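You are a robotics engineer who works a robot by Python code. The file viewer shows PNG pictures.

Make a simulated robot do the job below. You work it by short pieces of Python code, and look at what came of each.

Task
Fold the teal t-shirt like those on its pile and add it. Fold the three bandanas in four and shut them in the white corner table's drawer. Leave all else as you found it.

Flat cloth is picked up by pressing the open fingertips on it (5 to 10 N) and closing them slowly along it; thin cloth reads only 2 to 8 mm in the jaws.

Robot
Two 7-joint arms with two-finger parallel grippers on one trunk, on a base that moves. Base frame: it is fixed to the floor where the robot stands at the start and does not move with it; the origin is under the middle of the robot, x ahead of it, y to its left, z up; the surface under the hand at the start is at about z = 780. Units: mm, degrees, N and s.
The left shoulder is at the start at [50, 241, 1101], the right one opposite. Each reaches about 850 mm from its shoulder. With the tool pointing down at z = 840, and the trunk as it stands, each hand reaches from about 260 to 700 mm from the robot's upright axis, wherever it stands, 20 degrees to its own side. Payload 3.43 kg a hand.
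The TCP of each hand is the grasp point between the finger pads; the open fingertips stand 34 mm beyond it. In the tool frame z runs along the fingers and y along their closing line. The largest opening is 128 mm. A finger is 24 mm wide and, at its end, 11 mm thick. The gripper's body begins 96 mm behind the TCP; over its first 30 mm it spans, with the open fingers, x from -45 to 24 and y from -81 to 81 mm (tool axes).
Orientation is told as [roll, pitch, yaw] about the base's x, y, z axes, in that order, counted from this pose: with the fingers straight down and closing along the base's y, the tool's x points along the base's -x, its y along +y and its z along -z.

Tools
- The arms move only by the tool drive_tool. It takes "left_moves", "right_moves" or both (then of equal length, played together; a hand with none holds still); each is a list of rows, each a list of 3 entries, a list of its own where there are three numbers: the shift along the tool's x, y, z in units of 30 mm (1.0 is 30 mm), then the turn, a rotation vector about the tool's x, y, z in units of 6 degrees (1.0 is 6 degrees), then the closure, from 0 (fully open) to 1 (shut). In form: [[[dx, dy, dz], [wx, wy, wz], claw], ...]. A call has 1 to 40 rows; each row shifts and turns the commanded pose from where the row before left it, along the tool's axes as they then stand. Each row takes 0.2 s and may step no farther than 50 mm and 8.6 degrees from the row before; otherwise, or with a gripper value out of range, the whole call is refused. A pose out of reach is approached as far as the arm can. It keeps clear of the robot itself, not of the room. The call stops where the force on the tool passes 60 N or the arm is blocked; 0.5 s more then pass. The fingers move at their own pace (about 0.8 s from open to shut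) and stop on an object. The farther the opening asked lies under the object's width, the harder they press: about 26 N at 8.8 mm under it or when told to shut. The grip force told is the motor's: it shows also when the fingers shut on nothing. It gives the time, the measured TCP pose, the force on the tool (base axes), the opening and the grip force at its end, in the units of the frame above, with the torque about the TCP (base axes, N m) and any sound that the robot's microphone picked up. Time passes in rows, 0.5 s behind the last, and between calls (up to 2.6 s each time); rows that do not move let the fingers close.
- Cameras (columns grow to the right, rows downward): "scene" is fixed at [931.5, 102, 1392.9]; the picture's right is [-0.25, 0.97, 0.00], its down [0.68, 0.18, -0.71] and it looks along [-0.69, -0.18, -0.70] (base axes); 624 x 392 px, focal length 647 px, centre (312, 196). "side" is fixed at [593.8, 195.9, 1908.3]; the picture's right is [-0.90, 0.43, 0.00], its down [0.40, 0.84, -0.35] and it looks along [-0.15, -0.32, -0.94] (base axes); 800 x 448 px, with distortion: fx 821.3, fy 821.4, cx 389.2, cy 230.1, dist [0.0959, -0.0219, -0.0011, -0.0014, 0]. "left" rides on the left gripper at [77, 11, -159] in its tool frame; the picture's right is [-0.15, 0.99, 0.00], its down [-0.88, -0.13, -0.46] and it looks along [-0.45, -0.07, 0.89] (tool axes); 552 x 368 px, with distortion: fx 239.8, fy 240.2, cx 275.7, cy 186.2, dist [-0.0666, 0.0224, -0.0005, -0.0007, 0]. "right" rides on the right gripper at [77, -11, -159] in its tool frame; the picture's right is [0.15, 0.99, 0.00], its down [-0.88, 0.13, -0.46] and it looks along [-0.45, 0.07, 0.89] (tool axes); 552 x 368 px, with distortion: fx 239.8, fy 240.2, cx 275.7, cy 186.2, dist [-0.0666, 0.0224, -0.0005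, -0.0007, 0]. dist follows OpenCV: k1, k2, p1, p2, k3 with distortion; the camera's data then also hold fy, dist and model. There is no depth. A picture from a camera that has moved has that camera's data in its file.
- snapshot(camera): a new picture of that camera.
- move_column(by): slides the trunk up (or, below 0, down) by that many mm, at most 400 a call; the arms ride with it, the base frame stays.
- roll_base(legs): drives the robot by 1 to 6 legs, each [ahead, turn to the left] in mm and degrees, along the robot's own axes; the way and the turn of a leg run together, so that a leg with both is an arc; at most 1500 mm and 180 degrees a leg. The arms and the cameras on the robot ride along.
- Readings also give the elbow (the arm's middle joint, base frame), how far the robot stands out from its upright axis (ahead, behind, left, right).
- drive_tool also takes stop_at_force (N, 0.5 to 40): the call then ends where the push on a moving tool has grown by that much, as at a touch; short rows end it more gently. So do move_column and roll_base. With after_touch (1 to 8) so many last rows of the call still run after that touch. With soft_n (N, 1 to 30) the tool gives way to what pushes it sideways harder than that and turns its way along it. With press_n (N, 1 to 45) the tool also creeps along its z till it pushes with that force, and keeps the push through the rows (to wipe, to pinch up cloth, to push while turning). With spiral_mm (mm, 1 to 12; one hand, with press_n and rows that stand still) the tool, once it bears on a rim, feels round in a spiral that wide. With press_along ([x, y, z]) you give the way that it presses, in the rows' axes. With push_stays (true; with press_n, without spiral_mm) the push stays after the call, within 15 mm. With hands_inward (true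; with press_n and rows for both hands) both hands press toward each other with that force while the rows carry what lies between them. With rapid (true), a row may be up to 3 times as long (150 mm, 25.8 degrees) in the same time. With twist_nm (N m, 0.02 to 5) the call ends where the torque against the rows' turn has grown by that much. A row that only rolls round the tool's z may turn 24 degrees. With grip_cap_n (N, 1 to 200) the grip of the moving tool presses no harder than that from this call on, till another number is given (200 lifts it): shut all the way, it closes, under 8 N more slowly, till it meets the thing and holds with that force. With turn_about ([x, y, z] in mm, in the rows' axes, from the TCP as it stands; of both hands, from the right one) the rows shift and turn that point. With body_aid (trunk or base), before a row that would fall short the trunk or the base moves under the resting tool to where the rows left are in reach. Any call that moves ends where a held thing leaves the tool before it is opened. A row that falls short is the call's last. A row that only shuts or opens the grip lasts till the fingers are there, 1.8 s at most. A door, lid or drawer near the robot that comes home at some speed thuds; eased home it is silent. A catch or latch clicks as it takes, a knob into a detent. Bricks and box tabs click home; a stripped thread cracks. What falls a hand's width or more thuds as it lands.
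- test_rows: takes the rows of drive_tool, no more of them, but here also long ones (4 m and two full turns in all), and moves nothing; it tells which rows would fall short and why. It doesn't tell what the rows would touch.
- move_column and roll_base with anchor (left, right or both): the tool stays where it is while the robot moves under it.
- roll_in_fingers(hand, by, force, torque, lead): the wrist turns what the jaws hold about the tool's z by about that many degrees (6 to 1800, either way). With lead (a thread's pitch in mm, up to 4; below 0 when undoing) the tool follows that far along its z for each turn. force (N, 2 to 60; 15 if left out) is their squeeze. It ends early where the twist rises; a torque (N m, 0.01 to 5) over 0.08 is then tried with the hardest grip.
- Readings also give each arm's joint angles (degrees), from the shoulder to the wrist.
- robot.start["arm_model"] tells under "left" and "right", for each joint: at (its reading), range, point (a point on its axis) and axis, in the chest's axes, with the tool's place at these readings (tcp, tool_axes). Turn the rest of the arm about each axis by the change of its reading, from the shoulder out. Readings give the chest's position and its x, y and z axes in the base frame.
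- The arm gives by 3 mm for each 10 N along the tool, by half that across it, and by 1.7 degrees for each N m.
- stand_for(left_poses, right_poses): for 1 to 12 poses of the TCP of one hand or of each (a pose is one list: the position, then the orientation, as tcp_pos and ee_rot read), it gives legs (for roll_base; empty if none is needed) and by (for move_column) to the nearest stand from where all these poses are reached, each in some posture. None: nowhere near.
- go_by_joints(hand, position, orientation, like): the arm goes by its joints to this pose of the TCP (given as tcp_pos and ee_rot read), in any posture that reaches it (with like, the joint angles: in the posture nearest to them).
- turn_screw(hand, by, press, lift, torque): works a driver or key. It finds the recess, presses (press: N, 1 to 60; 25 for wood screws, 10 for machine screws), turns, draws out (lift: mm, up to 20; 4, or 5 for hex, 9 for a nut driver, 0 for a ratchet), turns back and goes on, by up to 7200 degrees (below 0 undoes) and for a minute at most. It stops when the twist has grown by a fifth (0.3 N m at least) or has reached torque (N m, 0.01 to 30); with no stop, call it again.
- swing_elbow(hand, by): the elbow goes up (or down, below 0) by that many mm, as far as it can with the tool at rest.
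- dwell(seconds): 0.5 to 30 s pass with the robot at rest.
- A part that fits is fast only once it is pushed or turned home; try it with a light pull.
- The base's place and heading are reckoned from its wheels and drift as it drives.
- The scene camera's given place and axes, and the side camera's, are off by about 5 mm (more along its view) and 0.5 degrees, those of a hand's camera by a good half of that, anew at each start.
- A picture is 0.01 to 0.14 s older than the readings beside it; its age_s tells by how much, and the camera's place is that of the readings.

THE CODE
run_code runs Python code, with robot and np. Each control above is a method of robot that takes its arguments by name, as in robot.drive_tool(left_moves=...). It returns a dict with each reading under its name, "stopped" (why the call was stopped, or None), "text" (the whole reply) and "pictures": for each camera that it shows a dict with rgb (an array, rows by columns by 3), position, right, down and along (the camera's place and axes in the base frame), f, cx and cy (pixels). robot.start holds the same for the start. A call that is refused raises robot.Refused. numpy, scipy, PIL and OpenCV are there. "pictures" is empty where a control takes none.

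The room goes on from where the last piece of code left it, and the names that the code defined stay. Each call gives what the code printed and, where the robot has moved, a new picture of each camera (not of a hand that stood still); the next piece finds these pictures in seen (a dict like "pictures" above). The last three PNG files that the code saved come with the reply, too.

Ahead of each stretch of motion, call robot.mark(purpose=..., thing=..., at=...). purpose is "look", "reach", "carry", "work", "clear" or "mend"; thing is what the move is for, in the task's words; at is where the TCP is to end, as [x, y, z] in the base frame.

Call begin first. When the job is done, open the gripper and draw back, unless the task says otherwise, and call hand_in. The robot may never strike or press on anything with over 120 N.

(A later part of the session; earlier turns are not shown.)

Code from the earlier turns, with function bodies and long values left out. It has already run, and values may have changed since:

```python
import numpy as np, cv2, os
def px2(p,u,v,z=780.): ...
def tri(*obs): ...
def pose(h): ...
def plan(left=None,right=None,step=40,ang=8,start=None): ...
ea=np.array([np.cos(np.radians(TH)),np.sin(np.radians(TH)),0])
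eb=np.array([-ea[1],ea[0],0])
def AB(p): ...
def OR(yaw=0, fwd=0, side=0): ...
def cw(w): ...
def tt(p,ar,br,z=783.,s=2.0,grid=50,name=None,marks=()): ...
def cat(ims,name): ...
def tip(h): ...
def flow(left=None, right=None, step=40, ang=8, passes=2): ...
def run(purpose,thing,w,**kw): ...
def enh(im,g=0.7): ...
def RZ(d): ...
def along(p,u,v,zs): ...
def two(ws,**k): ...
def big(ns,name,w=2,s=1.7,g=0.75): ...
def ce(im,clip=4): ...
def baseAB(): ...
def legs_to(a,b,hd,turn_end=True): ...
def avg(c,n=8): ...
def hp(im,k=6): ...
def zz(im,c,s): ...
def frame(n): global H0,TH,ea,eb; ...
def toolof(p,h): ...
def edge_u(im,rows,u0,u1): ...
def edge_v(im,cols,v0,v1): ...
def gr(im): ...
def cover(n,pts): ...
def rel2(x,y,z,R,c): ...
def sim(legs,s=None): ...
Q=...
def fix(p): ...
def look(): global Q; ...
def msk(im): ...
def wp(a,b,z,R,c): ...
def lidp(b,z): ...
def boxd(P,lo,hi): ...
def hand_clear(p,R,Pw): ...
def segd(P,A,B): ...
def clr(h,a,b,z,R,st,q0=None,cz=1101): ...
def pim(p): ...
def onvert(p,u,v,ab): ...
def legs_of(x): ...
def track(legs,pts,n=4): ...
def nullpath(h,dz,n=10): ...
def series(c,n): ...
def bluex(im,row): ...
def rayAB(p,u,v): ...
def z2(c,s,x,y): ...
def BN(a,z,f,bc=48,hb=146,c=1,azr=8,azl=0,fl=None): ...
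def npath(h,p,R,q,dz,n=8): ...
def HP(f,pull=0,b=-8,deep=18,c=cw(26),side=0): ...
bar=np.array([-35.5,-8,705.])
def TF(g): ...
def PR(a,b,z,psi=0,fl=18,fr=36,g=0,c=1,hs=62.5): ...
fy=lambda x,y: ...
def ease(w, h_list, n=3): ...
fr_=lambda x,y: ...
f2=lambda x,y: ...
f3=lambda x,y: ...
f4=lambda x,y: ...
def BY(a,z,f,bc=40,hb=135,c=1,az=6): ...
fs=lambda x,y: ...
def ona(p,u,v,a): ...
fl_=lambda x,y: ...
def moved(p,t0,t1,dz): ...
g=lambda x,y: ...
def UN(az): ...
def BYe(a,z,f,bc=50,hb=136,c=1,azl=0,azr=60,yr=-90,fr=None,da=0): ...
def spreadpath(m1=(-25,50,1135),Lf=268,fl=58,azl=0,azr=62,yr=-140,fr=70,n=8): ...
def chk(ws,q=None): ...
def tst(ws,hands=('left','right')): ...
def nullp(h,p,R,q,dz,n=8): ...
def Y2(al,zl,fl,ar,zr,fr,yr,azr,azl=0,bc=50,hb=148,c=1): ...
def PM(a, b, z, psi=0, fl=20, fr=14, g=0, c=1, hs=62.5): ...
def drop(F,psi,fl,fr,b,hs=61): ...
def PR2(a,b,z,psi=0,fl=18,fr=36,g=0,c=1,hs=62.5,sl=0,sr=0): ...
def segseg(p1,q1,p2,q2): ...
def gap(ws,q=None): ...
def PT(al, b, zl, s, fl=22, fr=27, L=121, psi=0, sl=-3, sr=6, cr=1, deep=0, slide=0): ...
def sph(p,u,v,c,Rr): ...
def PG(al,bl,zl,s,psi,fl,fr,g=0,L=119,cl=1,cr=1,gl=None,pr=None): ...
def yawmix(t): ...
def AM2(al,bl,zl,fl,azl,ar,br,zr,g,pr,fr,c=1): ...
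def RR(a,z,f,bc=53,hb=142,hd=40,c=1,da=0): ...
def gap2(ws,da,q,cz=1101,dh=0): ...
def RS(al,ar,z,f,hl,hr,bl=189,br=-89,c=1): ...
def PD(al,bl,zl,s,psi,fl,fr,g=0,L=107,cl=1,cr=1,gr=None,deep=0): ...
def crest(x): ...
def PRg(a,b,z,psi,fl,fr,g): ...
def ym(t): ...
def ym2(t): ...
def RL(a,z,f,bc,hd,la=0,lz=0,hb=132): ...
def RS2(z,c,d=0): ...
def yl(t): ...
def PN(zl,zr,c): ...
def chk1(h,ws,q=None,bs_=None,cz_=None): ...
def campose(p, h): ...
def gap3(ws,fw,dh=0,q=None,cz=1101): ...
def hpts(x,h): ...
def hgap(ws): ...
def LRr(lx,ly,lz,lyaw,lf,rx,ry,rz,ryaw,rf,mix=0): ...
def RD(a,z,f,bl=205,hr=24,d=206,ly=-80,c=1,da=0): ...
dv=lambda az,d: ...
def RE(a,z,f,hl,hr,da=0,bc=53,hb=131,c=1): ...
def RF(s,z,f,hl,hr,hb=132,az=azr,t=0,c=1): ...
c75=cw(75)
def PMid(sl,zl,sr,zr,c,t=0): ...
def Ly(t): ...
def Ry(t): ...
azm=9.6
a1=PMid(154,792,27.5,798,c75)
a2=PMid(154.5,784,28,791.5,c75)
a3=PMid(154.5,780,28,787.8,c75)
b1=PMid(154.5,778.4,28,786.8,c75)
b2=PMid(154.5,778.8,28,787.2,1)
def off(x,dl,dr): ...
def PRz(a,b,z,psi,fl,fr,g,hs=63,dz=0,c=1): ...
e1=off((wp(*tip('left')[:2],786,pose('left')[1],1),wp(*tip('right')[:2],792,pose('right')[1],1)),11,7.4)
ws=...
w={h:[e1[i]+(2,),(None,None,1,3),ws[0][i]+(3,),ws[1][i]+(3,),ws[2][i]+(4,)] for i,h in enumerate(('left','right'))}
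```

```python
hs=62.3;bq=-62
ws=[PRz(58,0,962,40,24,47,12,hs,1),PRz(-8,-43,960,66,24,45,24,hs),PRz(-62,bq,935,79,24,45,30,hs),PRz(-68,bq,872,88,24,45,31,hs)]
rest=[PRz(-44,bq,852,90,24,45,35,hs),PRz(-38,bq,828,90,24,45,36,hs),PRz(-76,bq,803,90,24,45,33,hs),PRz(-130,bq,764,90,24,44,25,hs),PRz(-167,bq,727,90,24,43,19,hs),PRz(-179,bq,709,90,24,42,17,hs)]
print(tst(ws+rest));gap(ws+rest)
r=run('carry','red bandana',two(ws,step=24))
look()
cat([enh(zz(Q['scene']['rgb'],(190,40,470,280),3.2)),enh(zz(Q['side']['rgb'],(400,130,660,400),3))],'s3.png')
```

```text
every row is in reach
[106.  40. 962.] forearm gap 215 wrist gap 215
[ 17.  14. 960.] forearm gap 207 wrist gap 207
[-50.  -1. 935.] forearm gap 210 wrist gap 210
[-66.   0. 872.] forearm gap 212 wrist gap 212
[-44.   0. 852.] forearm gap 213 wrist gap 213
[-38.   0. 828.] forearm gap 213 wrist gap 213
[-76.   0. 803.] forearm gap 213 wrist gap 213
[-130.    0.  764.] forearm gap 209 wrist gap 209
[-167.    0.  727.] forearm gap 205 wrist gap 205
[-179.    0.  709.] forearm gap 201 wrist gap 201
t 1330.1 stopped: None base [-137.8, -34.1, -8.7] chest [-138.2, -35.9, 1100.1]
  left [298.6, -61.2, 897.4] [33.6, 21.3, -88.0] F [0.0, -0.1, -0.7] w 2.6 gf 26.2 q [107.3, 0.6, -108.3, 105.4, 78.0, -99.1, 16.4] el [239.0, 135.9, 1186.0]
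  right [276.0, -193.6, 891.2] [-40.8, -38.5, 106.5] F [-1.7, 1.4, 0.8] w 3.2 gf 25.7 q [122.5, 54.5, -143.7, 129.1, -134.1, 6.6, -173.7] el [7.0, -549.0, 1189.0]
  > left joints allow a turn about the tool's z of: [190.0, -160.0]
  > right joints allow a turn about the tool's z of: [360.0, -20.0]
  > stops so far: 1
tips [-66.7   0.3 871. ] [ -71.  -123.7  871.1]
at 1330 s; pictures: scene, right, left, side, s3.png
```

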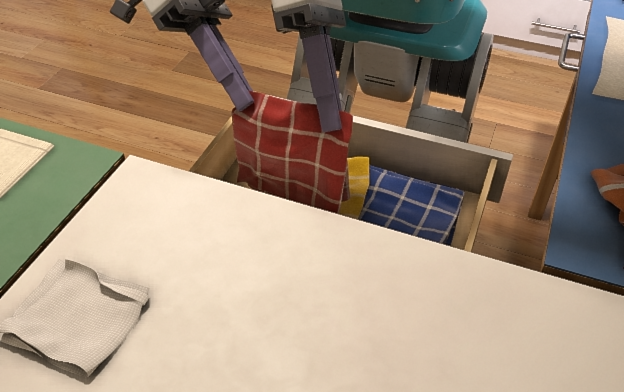

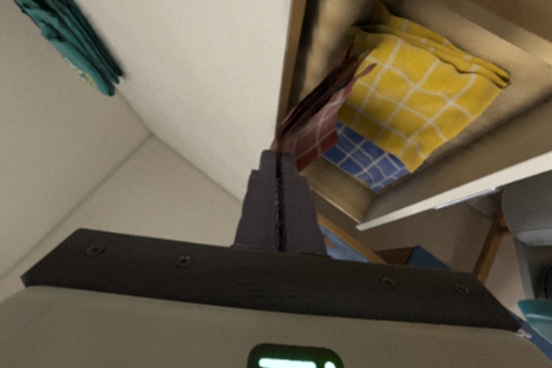

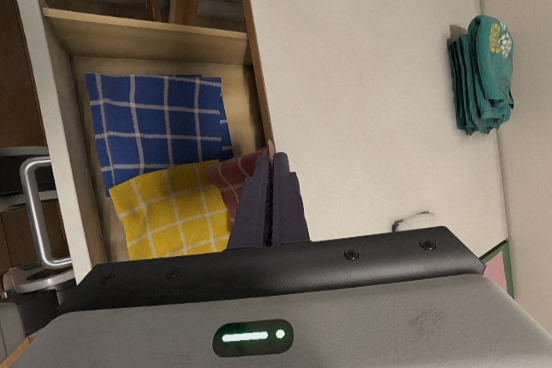

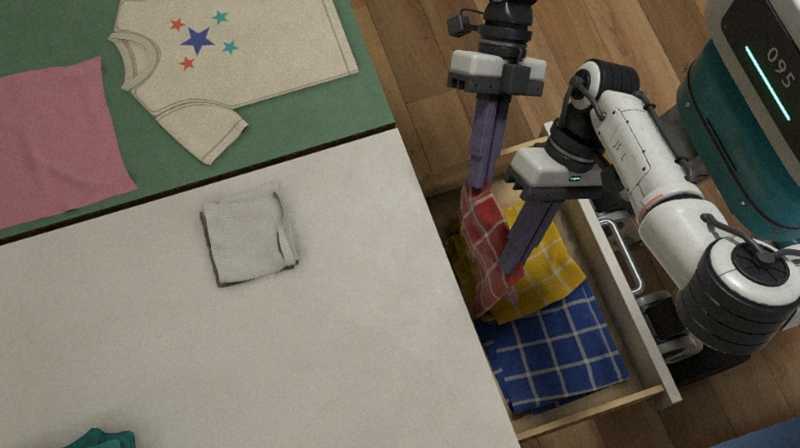

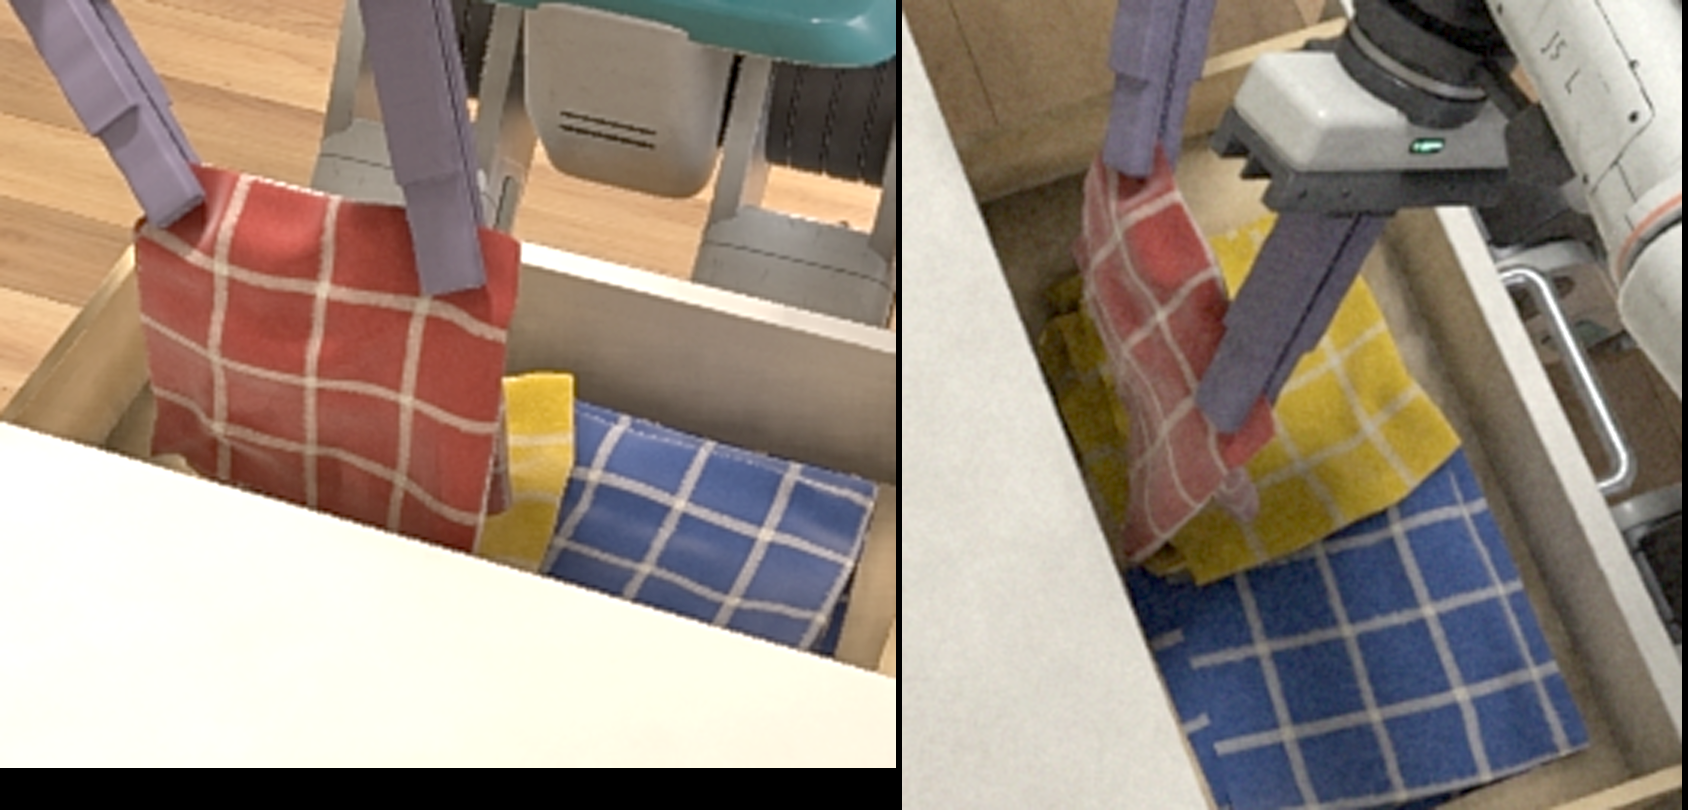

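```python
L6=avg('left',4);R6=avg('right',6)
c5=(90,130,290,270);c6=(290,0,520,190)
cat([enh(zz(L6['rgb'],c5,4.4)),enh(zz(R6['rgb'],c6,4))],'s4.png')
print(AB(tri((Q['side'],586,277),(Q['scene'],369,157),(L6,108.5,187.5),(R6,414,173))[0]).round())
```

```text
left noise 3.0481540334932866
right noise 3.9259820781865606
[-218.   11.  701.]
at 1331 s; pictures: s4.png
```

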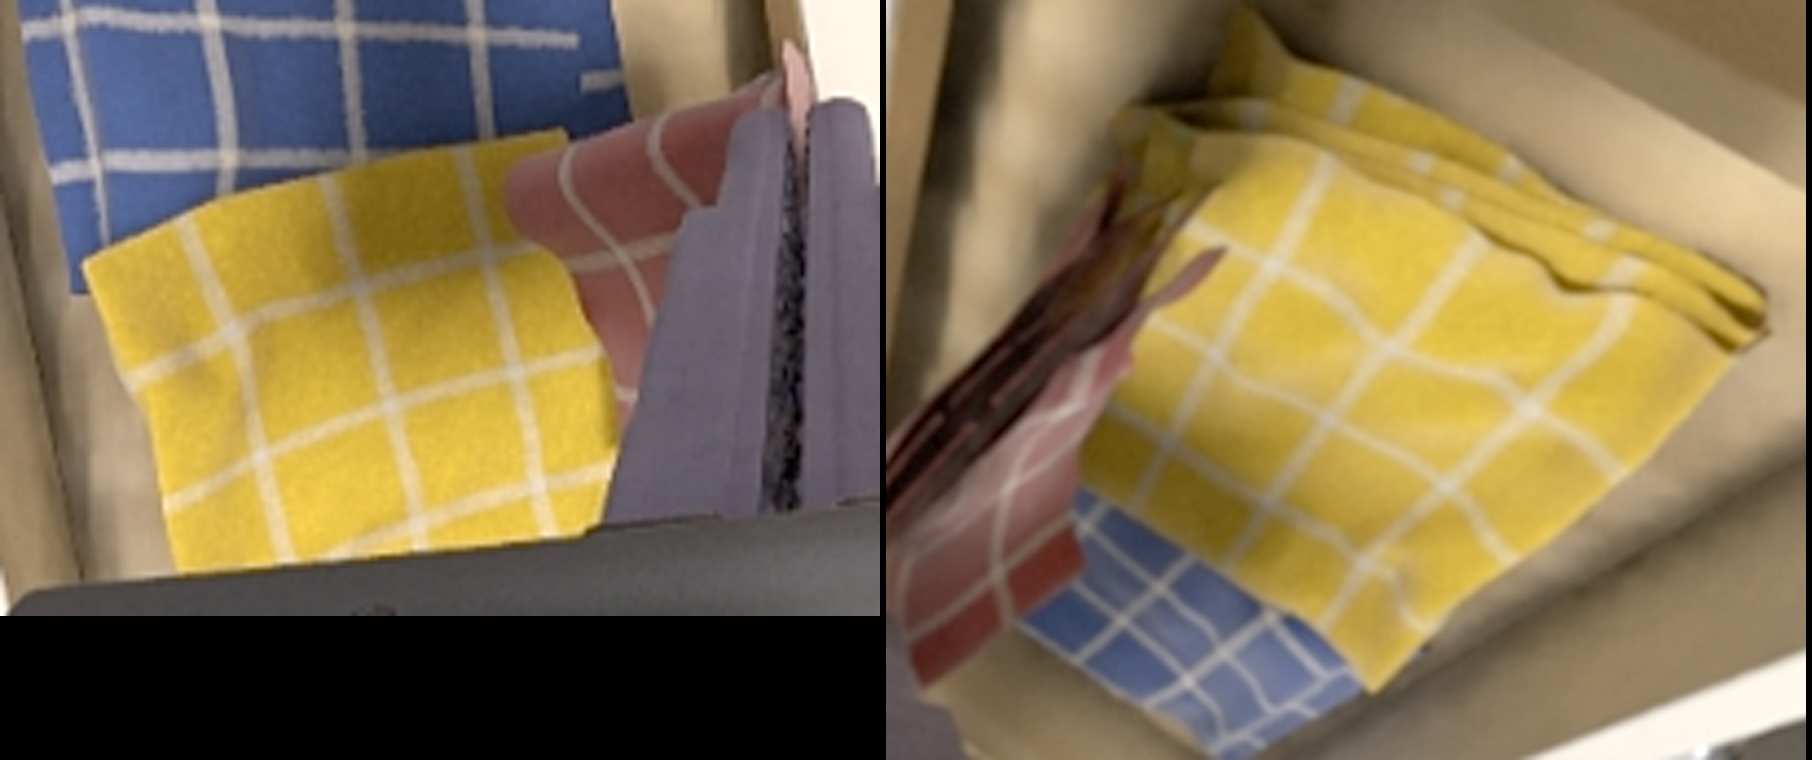

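```python
P={'y1':((240,327),(1368-886,560)),'y2':((362,285),(1270-886,502)),'y3':((487,255),(1172-886,447)),'y4':((262,458),(1448-886,485)),'y5':((390,405),(1329-886,421)),'y6':((517,372),(1217-886,355)),'y8':((420,528),(1388-886,347)),'y9':((537,488),(1272-886,266)),'yc':((85,262),(1375-886,690)),'rn':((512,185),(1085-886,572)),'n1':((228,160),(1228-886,651))}
for k,(a_,b_) in P.items():
    X,e=tri((L6,*z2(c5,4.4,*a_)),(R6,*z2(c6,4,*b_)));print(k,AB(X).round(),np.round(e,1))
print('far spine corner',AB(tri((R6,*z2(c6,4,925-886,687)),(Q['side'],400+(1125-902)/3,130+562/3))[0]).round())
print('near open corner',along(R6,*z2(c6,4,1228-886,248),[725,735,745]),'far',along(R6,*z2(c6,4,1125-886,160),[725,735,745]))
```

```text
y1 [-182.  -18.  674.] [1.9 1.9]
y2 [-142.  -11.  671.] [0.8 0.8]
y3 [-99.  -8. 672.] [0.7 0.7]
y4 [-182.  -61.  669.] [0.7 0.7]
y5 [-139.  -53.  666.] [0.2 0.2]
y6 [-95. -52. 666.] [0.1 0.1]
y8 [-137.  -96.  674.] [0.3 0.3]
y9 [-95. -94. 668.] [0.6 0.6]
yc [-216.    9.  700.] [1.5 1.5]
rn [-99.  12. 729.] [1.9 1.9]
n1 [-170.   33.  706.] [3.3 3.3]
far spine corner [-45.  35. 791.]
near open corner [[-86.0, -137.0, 725.0], [-87.0, -146.0, 735.0], [-88.0, -154.0, 745.0]] far [[-53.0, -143.0, 725.0], [-55.0, -151.0, 735.0], [-58.0, -159.0, 745.0]]
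at 1331 s; pictures: none, as the robot has not moved
```

```python
bq=-60
rest=[PRz(-38,bq,845,90,24,45,34,hs),PRz(-28,bq,816,90,24,45,36,hs),PRz(-46,bq,811,90,24,45,35,hs),PRz(-70,bq,807,90,24,45,33,hs),PRz(-100,bq,793,90,24,45,30,hs),PRz(-140,bq,761,90,24,44,24,hs),PRz(-170,bq,724,90,24,43,19,hs),PRz(-183,bq,704,90,24,42,17,hs)]
print(tst(rest))
r=run('carry','red bandana',two(rest,step=15,passes=1))
look()
cat([enh(zz(Q['scene']['rgb'],(190,90,470,260),3.2)),enh(zz(Q['side']['rgb'],(420,160,660,400),3))],'s1.png')
```

```text
every row is in reach
t 1335.8 stopped: None base [-137.8, -34.0, -8.7] chest [-138.0, -35.8, 1101.7]
  left [192.1, -42.1, 733.9] [18.6, 22.6, -91.9] F [-1.6, 0.3, -0.7] w 2.6 gf 26.2 q [87.2, -4.6, -118.8, 106.7, 73.4, -92.3, 28.6] el [244.0, 108.0, 1077.0]
  right [172.3, -174.5, 728.2] [-22.5, -39.8, 95.6] F [-1.2, 1.0, 1.5] w 3.2 gf 25.7 q [80.6, 57.9, -128.3, 127.9, -154.7, 16.6, -169.6] el [10.0, -559.0, 1060.0]
  > left joints allow a turn about the tool's z of: [200.0, -150.0]
  > right joints allow a turn about the tool's z of: [360.0, -10.0]
  > stops so far: 1
tips [-182.1    1.9  704.2] [-182.  -122.9  704.1]
at 1336 s; pictures: scene, right, left, side, s1.png
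```

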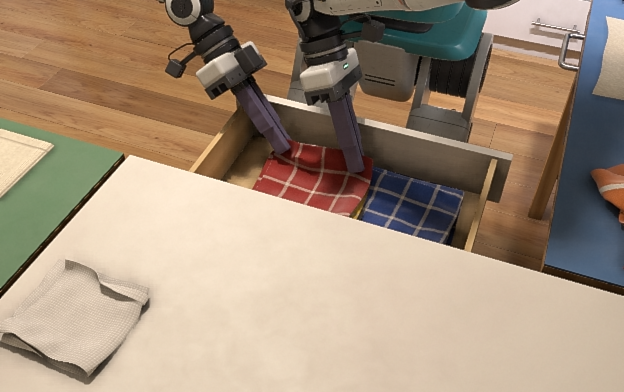

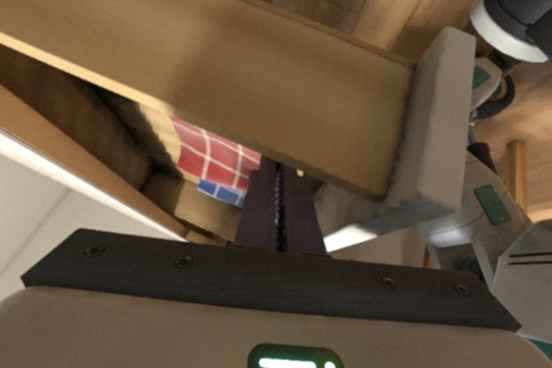

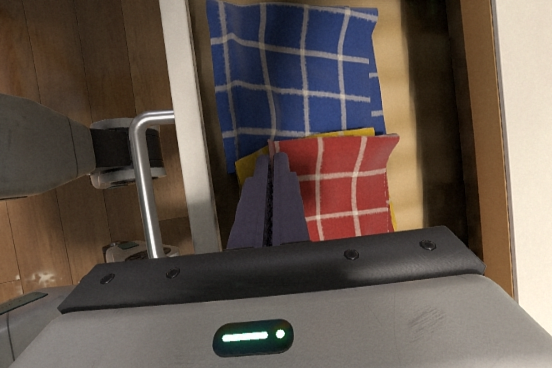

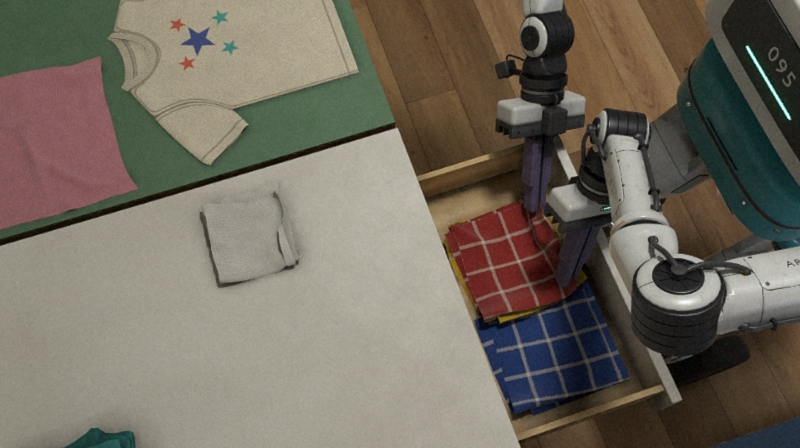

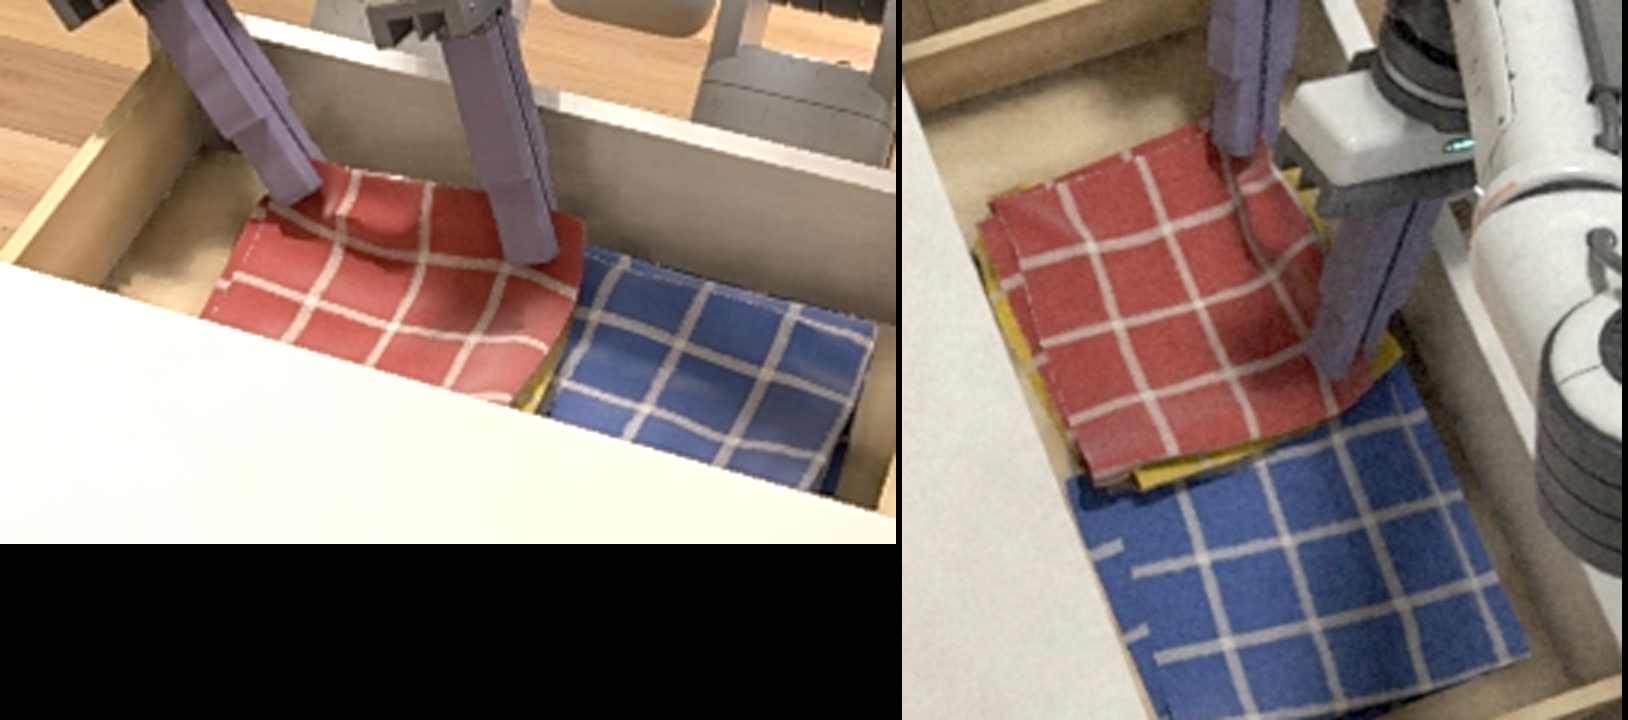

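```python
p=Q['left']
print('front top outer',[AB(px2(p,u,v,757)).round() for u,v in[(160,2),(176,120),(195,250)]],'inner',[AB(px2(p,u,v,757)).round() for u,v in[(185,2),(200,120),(221,250)]])
print('bar',[AB(px2(p,u,v,705)).round() for u,v in[(138,122),(156,255)]],bar)
co=cw(18)
ws=[PR(-183,bq,700,90,24,42,17,hs=hs),PR(-183,bq,700,90,24,42,17,c=co,hs=hs)]
wl=[ws[0][0],ws[1][0]+(3,)];wr=[ws[0][1],ws[1][1]+(3,)]
RLd=lambda g,f=24:TF(g)@RZ(90)@OR(-180,f)
for a_,b_,z_,g_,n_,c_ in[(-188,3,712,15,2,co),(-197,3,728,13,2,co),(-204,4,750,12,1,co),(-212,16,782,9,1,co),(-232,48,800,6,1,1),(-256,78,794,4,1,1),(-272,96,770,3,1,1)]:
    wl.append(wp(a_,b_,z_,RLd(g_),c_)+(n_,))
for a_,b_,z_,g_,ps_,f_ in[(-187,-124,712,17,90,42),(-194,-128,728,16,90,42),(-196,-133,750,16,87,41),(-178,-142,786,15,80,38),(-150,-160,820,13,72,35),(-122,-182,846,11,64,33),(-100,-205,865,9,56,31)]:
    wr.append(wp(a_,b_,z_,TF(g_)@RZ(ps_)@OR(0,f_),co))
gap(list(zip(wl,wr)));hgap(list(zip(wl,wr)))
push=[wp(-272,102,715,RLd(3),1),wp(-200,102,712,RLd(12),1),wp(-100,102,708,RLd(26),1),wp(-40,102,705,RLd(36),1),wp(-5,102,705,RLd(36),1)]
print(robot.test_rows(**plan(wl+push,wr+[None]*5,1e4,1e3))['text'])
chk1('left',wl[-3:]+push)
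```

```text
front top outer [array([-252.,  104.,  757.]), array([-252.,   34.,  757.]), array([-252.,  -45.,  757.])] inner [array([-238.,  105.,  757.]), array([-238.,   33.,  757.]), array([-237.,  -48.,  757.])]
bar [array([-287.,   49.,  705.]), array([-289.,  -56.,  705.])] [-35.5  -8.  705. ]
[-183.    2.  700.] forearm gap 201 wrist gap 201
[-183.    2.  700.] forearm gap 201 wrist gap 201
[-188.    3.  712.] forearm gap 203 wrist gap 203
[-197.    3.  728.] forearm gap 207 wrist gap 207
[-204.    4.  750.] forearm gap 210 wrist gap 210
[-212.   16.  782.] forearm gap 216 wrist gap 216
[-232.   48.  800.] forearm gap 248 wrist gap 248
[-256.   78.  794.] forearm gap 286 wrist gap 286
[-272.   96.  770.] forearm gap 321 wrist gap 321
hand gap [66, 66, 67, 71, 75, 79, 103, 136, 170]
every row is in reach
l [-232.   48.  800.] e0 [  96    8 -106  122   91  -98   24] elbow [-162.  210. 1130.] wrist [-258.  -62. 1045.]
l [-256.   78.  794.] e0 [  96   13 -108  129   91  -97   26] elbow [-165.  235. 1126.] wrist [-273.  -32. 1040.]
l [-272.   96.  770.] e0 [  93   15 -112  132   86  -95   28] elbow [-167.  246. 1111.] wrist [-285.  -14. 1016.]
l [-272.  102.  715.] e0 [  87   14 -120  129   77  -91   28] elbow [-167.  243. 1077.] wrist [-285.   -8.  961.]
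l [-200.  102.  712.] e0 [  90   14 -122  123   70  -91   25] elbow [-167.  246. 1091.] wrist [-251.   -8.  953.]
l [-100.  102.  708.] e0 [  91   13 -126  114   58  -88   25] elbow [-165.  239. 1096.] wrist [-208.   -8.  930.]
l [-40. 102. 705.] e0 [  90   11 -129  107   49  -87   28] elbow [-164.  228. 1089.] wrist [-185.   -8.  904.]
l [ -5. 102. 705.] e0 [  90   11 -129  100   50  -83   22] elbow [-163.  228. 1091.] wrist [-150.   -8.  904.]
at 1336 s; pictures: scene, side
```

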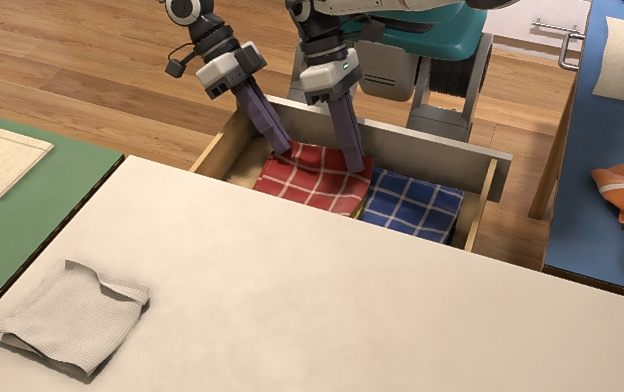

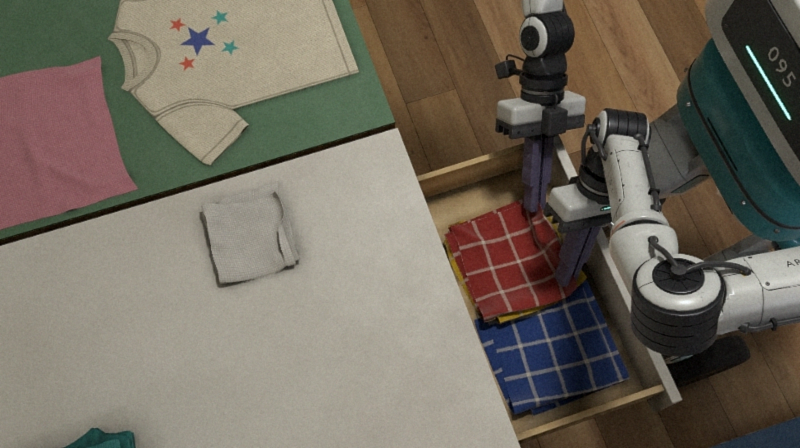

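```python
wl[-1]=wp(-276,96,772,RLd(4),1)+(1,)
r=run('clear','red bandana',{'left':wl,'right':wr})
look()
cat([enh(zz(Q['scene']['rgb'],(190,90,510,260),2.8)),enh(zz(Q['side']['rgb'],(420,160,680,430),3))],'s2.png')
```

```text
t 1339.9 stopped: None base [-137.8, -34.1, -8.7] chest [-138.0, -35.9, 1101.1]
  left [121.1, 64.1, 803.3] [4.5, 24.1, -97.6] F [-1.0, 1.3, -0.3] w 0.0 gf 20.1 q [93.0, 13.4, -111.5, 133.3, 86.2, -95.9, 30.2] el [257.0, 204.0, 1110.0]
  right [234.3, -259.4, 892.5] [-8.9, -35.6, 51.4] F [-2.5, 1.8, -0.6] w 18.2 gf 0.2 q [118.4, 69.1, -125.7, 138.6, -108.8, 43.7, -160.9] el [-51.0, -580.0, 1151.0]
  > left joints allow a turn about the tool's z of: [200.0, -70.0]
  > right joints allow a turn about the tool's z of: [330.0, -10.0]
  > stops so far: 1
tips [-276.3   95.4  772.4] [-100.4 -205.   865.2]
at 1340 s; pictures: scene, right, left, side, s2.png
```

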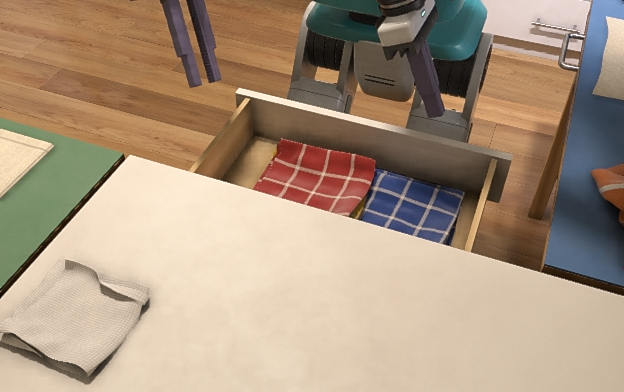

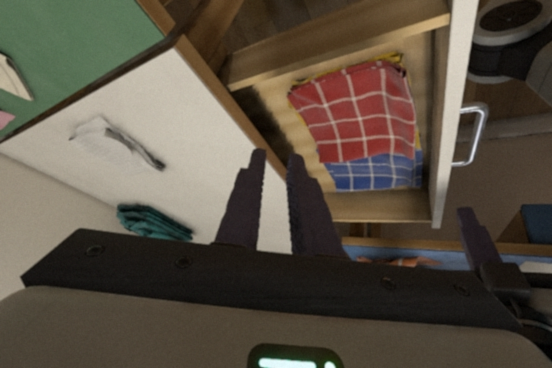

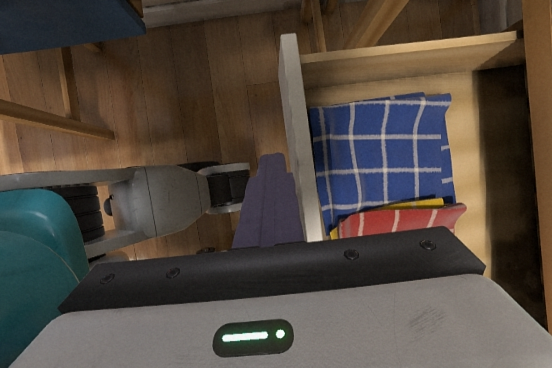

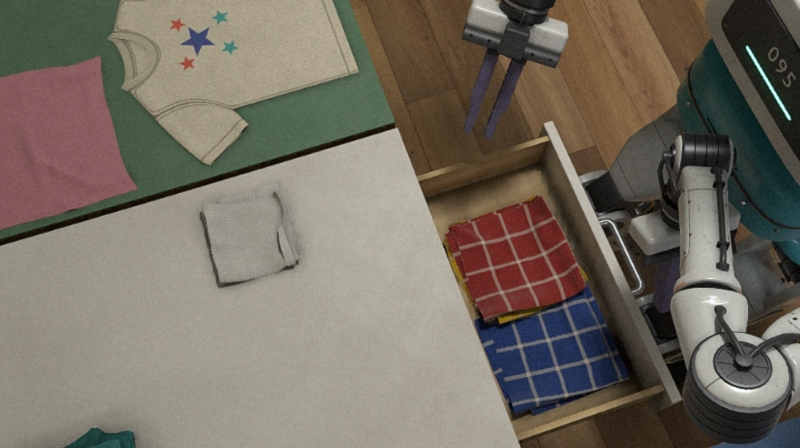

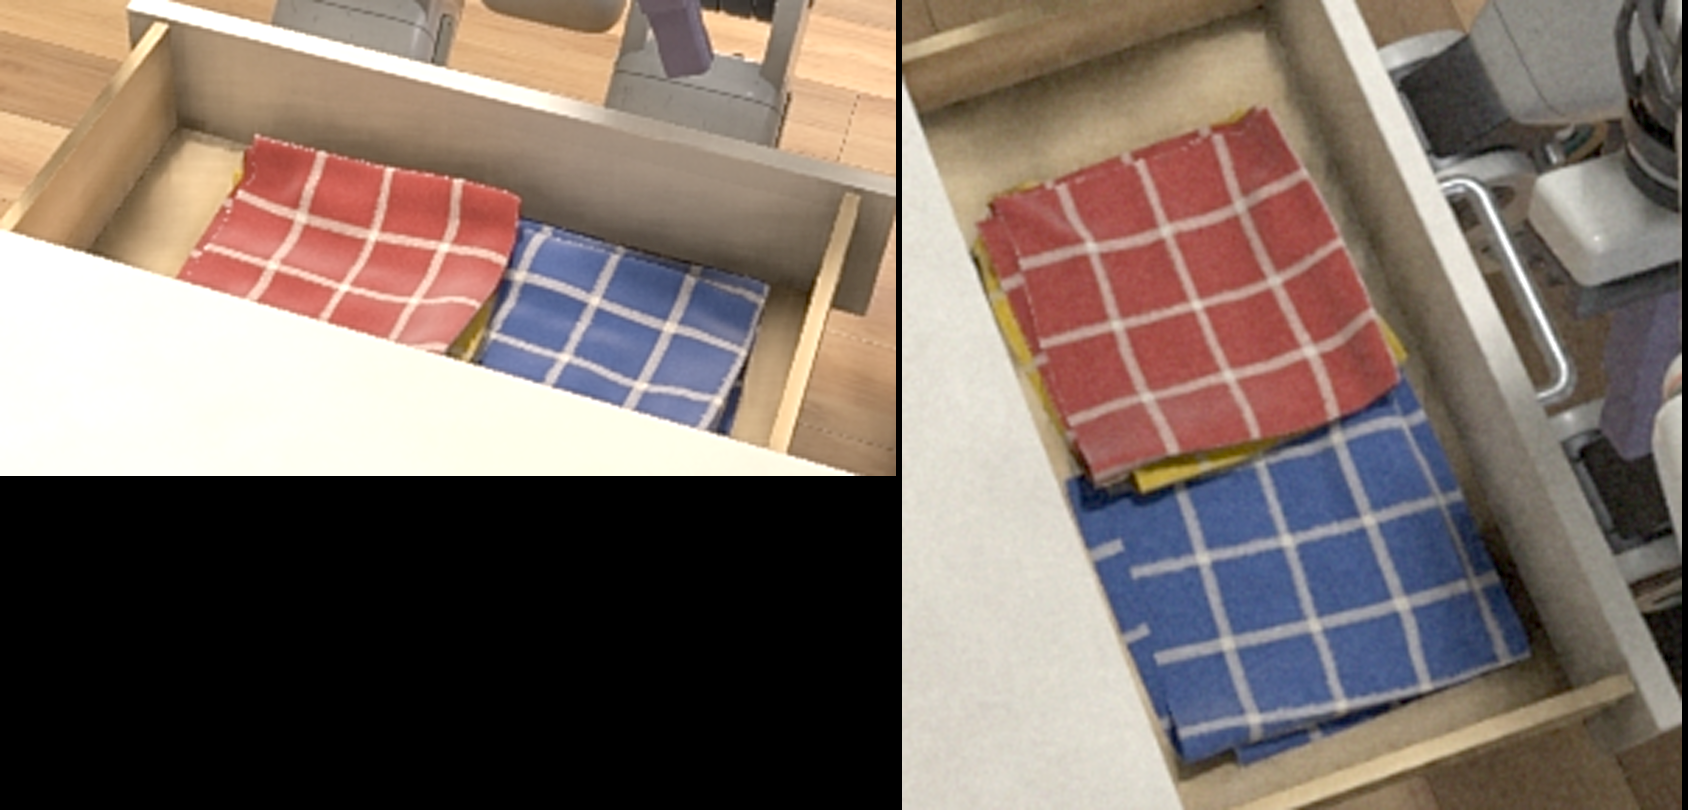

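```python
print('red corner',AB(tri((Q['scene'],375.7,160.7),(Q['side'],585.3,286.7))[0]).round(),AB(tri((Q['scene'],281,138),(Q['side'],540,195))[0]).round())
push=[wp(-278,101,735,RLd(5),1)+(2,),wp(-274,103,712,RLd(7),1)+(2,),wp(-260,103,708,RLd(9),1)+(2,),wp(-235,103,707,RLd(13),1)+(2,),wp(-160,103,705,RLd(24),1)+(4,),wp(-85,103,702,RLd(36),1)+(4,),wp(-55,103,701,RLd(41),1)+(2,),wp(-42,103,700,RLd(42),1)+(2,)]
r=run('work','drawer',{'left':push})
if r and not r['stopped']:
    r=run('work','drawer',{'left':[wp(-2,103,700,RLd(42),1)+(12,)]},stop_at_force=12)
look()
```

```text
red corner [-200.   30.  721.] [-191. -128.  726.]
t 1344.2 stopped: None base [-137.8, -34.1, -8.7] chest [-139.1, -35.8, 1100.0]
  left [331.5, 38.2, 725.4] [44.5, 18.0, -82.7] F [-9.7, 2.0, 6.0] w 0.0 gf 20.4 q [87.1, 9.7, -130.4, 108.6, 42.9, -92.0, 33.9] el [256.0, 187.0, 1072.0]
  right [233.2, -258.9, 892.7] [-9.1, -35.7, 51.6] F [-0.7, 0.5, 0.0] w 18.2 gf 0.2 q [118.5, 69.1, -125.7, 138.7, -108.7, 43.8, -160.9] el [-51.0, -580.0, 1150.0]
  > left joints allow a turn about the tool's z of: [220.0, -220.0]
  > stops so far: 1
tips [-46.  103.9 702.3] [-101.5 -204.6  865.4]
t 1347.1 stopped: stopped in row 12 (left hand): the force on the tool changed by as much as was asked; the commanded pose now lies on the row's line, as far along as the tool got base [-137.7, -34.1, -8.7] chest [-138.4, -35.9, 1100.7]
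  left [364.1, 32.3, 723.7] [44.8, 17.9, -82.3] F [-4.8, -0.1, 4.3] w 0.0 gf 20.2 q [84.8, 11.5, -126.9, 102.5, 40.7, -90.2, 27.5] el [255.0, 196.0, 1061.0]
  right [233.8, -259.0, 892.7] [-9.1, -35.7, 51.6] F [-1.8, -0.1, 0.0] w 18.2 gf 0.0 q [118.4, 69.1, -125.7, 138.7, -108.8, 43.8, -160.8] el [-51.0, -580.0, 1150.0]
  > left joints allow a turn about the tool's z of: [210.0, -220.0]
  > heard: thud
  > stops so far: 1
  > stopped in row 12 (left hand): the force on the tool changed by as much as was asked; the commanded pose now lies on the row's line, as far along as the tool got
tips [-12.8 103.5 700.7] [-100.9 -204.6  865.4]
at 1347 s; pictures: scene, left, side
```

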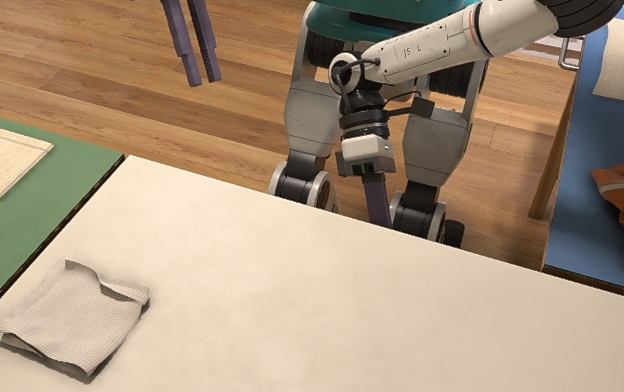

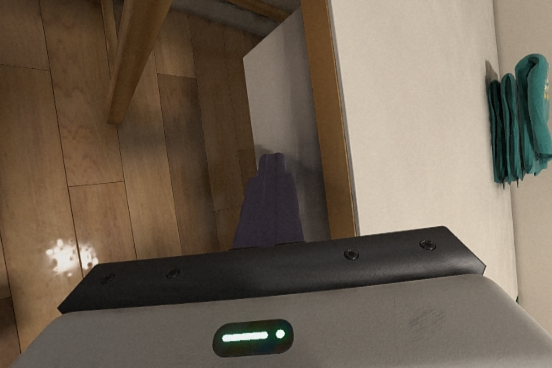

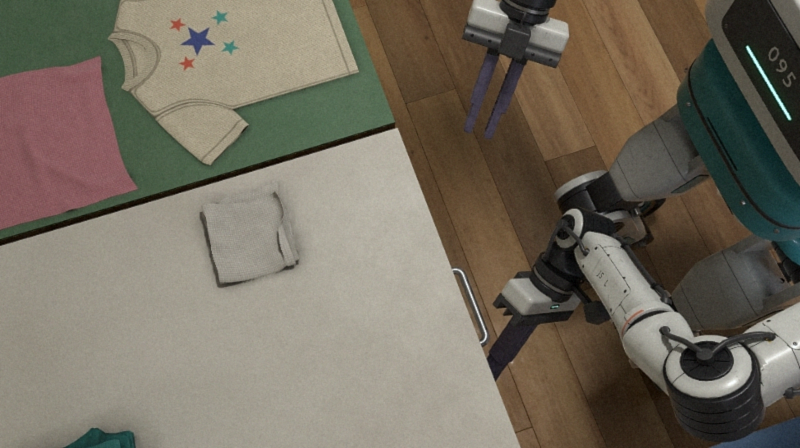

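```python
S0=robot.start['pictures']['side']['rgb'];Sn=avg('side',4)['rgb']
cat([enh(zz(S0,(420,240,520,370),5)),enh(zz(Sn,(420,240,520,370),5))],'s3.png')
barn=np.array([-40.,-3.5,705.])
def HB(f,pull=0,deep=18,c=cw(26),b=16,sl=-22):
    R=RLd(f,sl);d=np.array([R[:,2]@ea,R[:,2]@eb,R[2,2]]);t=np.array([barn[0]-pull,b,barn[2]])+deep*d;return wp(*t,R,c)
appr=[wp(-50,100,728,RLd(44,14),cw(14)),wp(-74,70,742,RLd(48,-6),cw(28)),HB(52,0,-22,cw(28)),HB(52,0,17,cw(28))]
pull=[HB(46,40,17,1),HB(34,110,17,1),HB(26,160,17,1)]
chk1('left',appr+pull)
ed=-200+248-160
Rp=OR(0,6);c110=cw(104)
pat=[wp(ed+18,-52,800,Rp,c110),wp(ed+14,-52,735,Rp,c110),wp(ed-4,-52,680,Rp,c110)]
chk1('right',pat);hgap([(pull[-1],x) for x in pat]);gap([(pull[-1],x) for x in pat])
print(robot.test_rows(**plan(appr+pull+[None]*3,[None]*7+pat,1e4,1e3))['text'])
```

```text
side noise 1.9289586564109145
l [-50. 100. 728.] e0 [  89   20 -129  121   32  -90   33] elbow [-176.  279. 1083.] wrist [-232.   35.  916.]
l [-74.  70. 742.] e0 [  90   32 -136  133    7  -78   37] elbow [-202.  338. 1088.] wrist [-274.   98.  922.]
l [-56.  24. 718.] e0 [  85   35 -139  124  -16  -60   43] elbow [-214.  354. 1063.] wrist [-253.  125.  872.]
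l [-28.  10. 695.] e0 [  83   31 -137  116  -15  -56   45] elbow [-204.  333. 1051.] wrist [-225.  111.  849.]
l [-69.  10. 694.] e0 [  85   32 -138  122   -9  -57   44] elbow [-205.  338. 1060.] wrist [-249.  111.  868.]
l [-141.   10.  692.] e0 [  88   33 -139  132    2  -56   43] elbow [-205.  341. 1077.] wrist [-281.  111.  899.]
l [-193.   10.  691.] e0 [  89   33 -140  137    8  -56   43] elbow [-205.  341. 1082.] wrist [-303.  111.  916.]
r [-94. -52. 800.] e0 [ 108    8 -116   99  -81   65  -93] elbow [-169. -323. 1190.] wrist [-122.  -52. 1069.]
r [-98. -52. 735.] e0 [ 102    6 -121   98  -88   59  -90] elbow [-160. -310. 1154.] wrist [-126.  -52. 1004.]
r [-116.  -52.  680.] e0 [  96    3 -125   97  -95   55  -84] elbow [-156. -297. 1122.] wrist [-144.  -52.  949.]
hand gap [75, 47, 27]
[-193.   10.  691.] forearm gap 287 wrist gap 287
[-193.   10.  691.] forearm gap 256 wrist gap 256
[-193.   10.  691.] forearm gap 230 wrist gap 230
every row is in reach
at 1347 s; pictures: scene, side, s3.png
```

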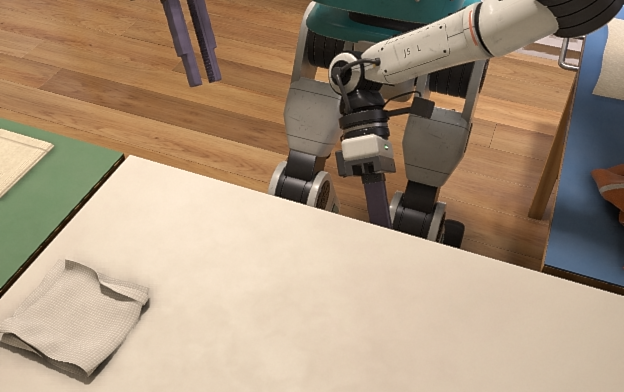

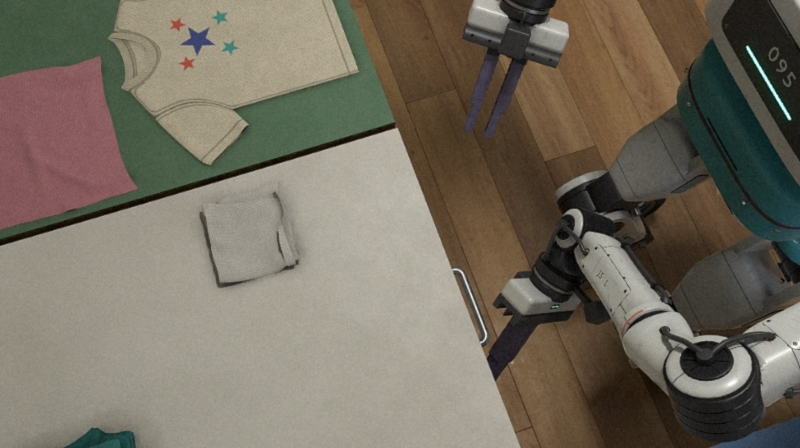

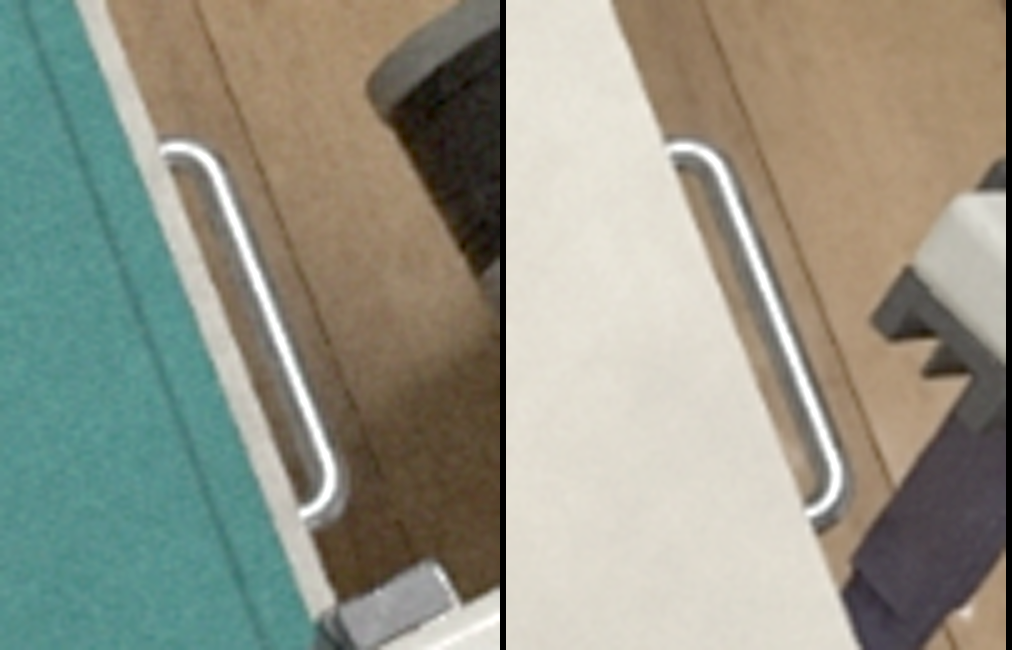

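```python
def HB(f,pull=0,deep=17,c=1,b=19,sl=-25):
    R=RLd(f,sl);d=np.array([R[:,2]@ea,R[:,2]@eb,R[2,2]]);t=np.array([barn[0]-pull,b,barn[2]])+deep*d;return wp(*t,R,c)
c28=cw(28)
appr=[wp(-46,102,726,RLd(44,16),cw(12)),wp(-74,72,742,RLd(48,-6),c28),HB(52,0,-24,c28)]
w=flow(left=appr,step=30,passes=1);w['left']+=[HB(52,0,0,c28)+(2,),HB(52,0,17,c28)+(2,),(None,None,1,3)]
r=run('mend','drawer',w)
if r and not r['stopped']:
    look();cat([enh(zz(Q['left']['rgb'],(160,60,400,260),3))],'s4.png')
```

```text
t 1351.0 stopped: None base [-137.8, -34.1, -8.7] chest [-138.0, -35.9, 1101.4]
  left [336.7, -27.2, 712.4] [55.0, -15.7, -119.9] F [-0.6, 0.8, 0.5] w 11.8 gf 25.6 q [69.5, 41.5, -120.8, 114.1, -18.3, -46.4, 31.5] el [197.0, 353.0, 1007.0]
  right [234.1, -259.0, 892.3] [-9.0, -35.6, 51.5] F [-1.7, -0.1, 0.4] w 18.2 gf 0.0 q [118.3, 69.1, -125.8, 138.7, -109.1, 43.7, -160.7] el [-51.0, -580.0, 1151.0]
  > left joints allow a turn about the tool's z of: [230.0, -270.0]
  > stops so far: 1
tips [-26.8  11.5 693.6] [-100.6 -204.6  865. ]
at 1351 s; pictures: scene, left, side, s4.png
```

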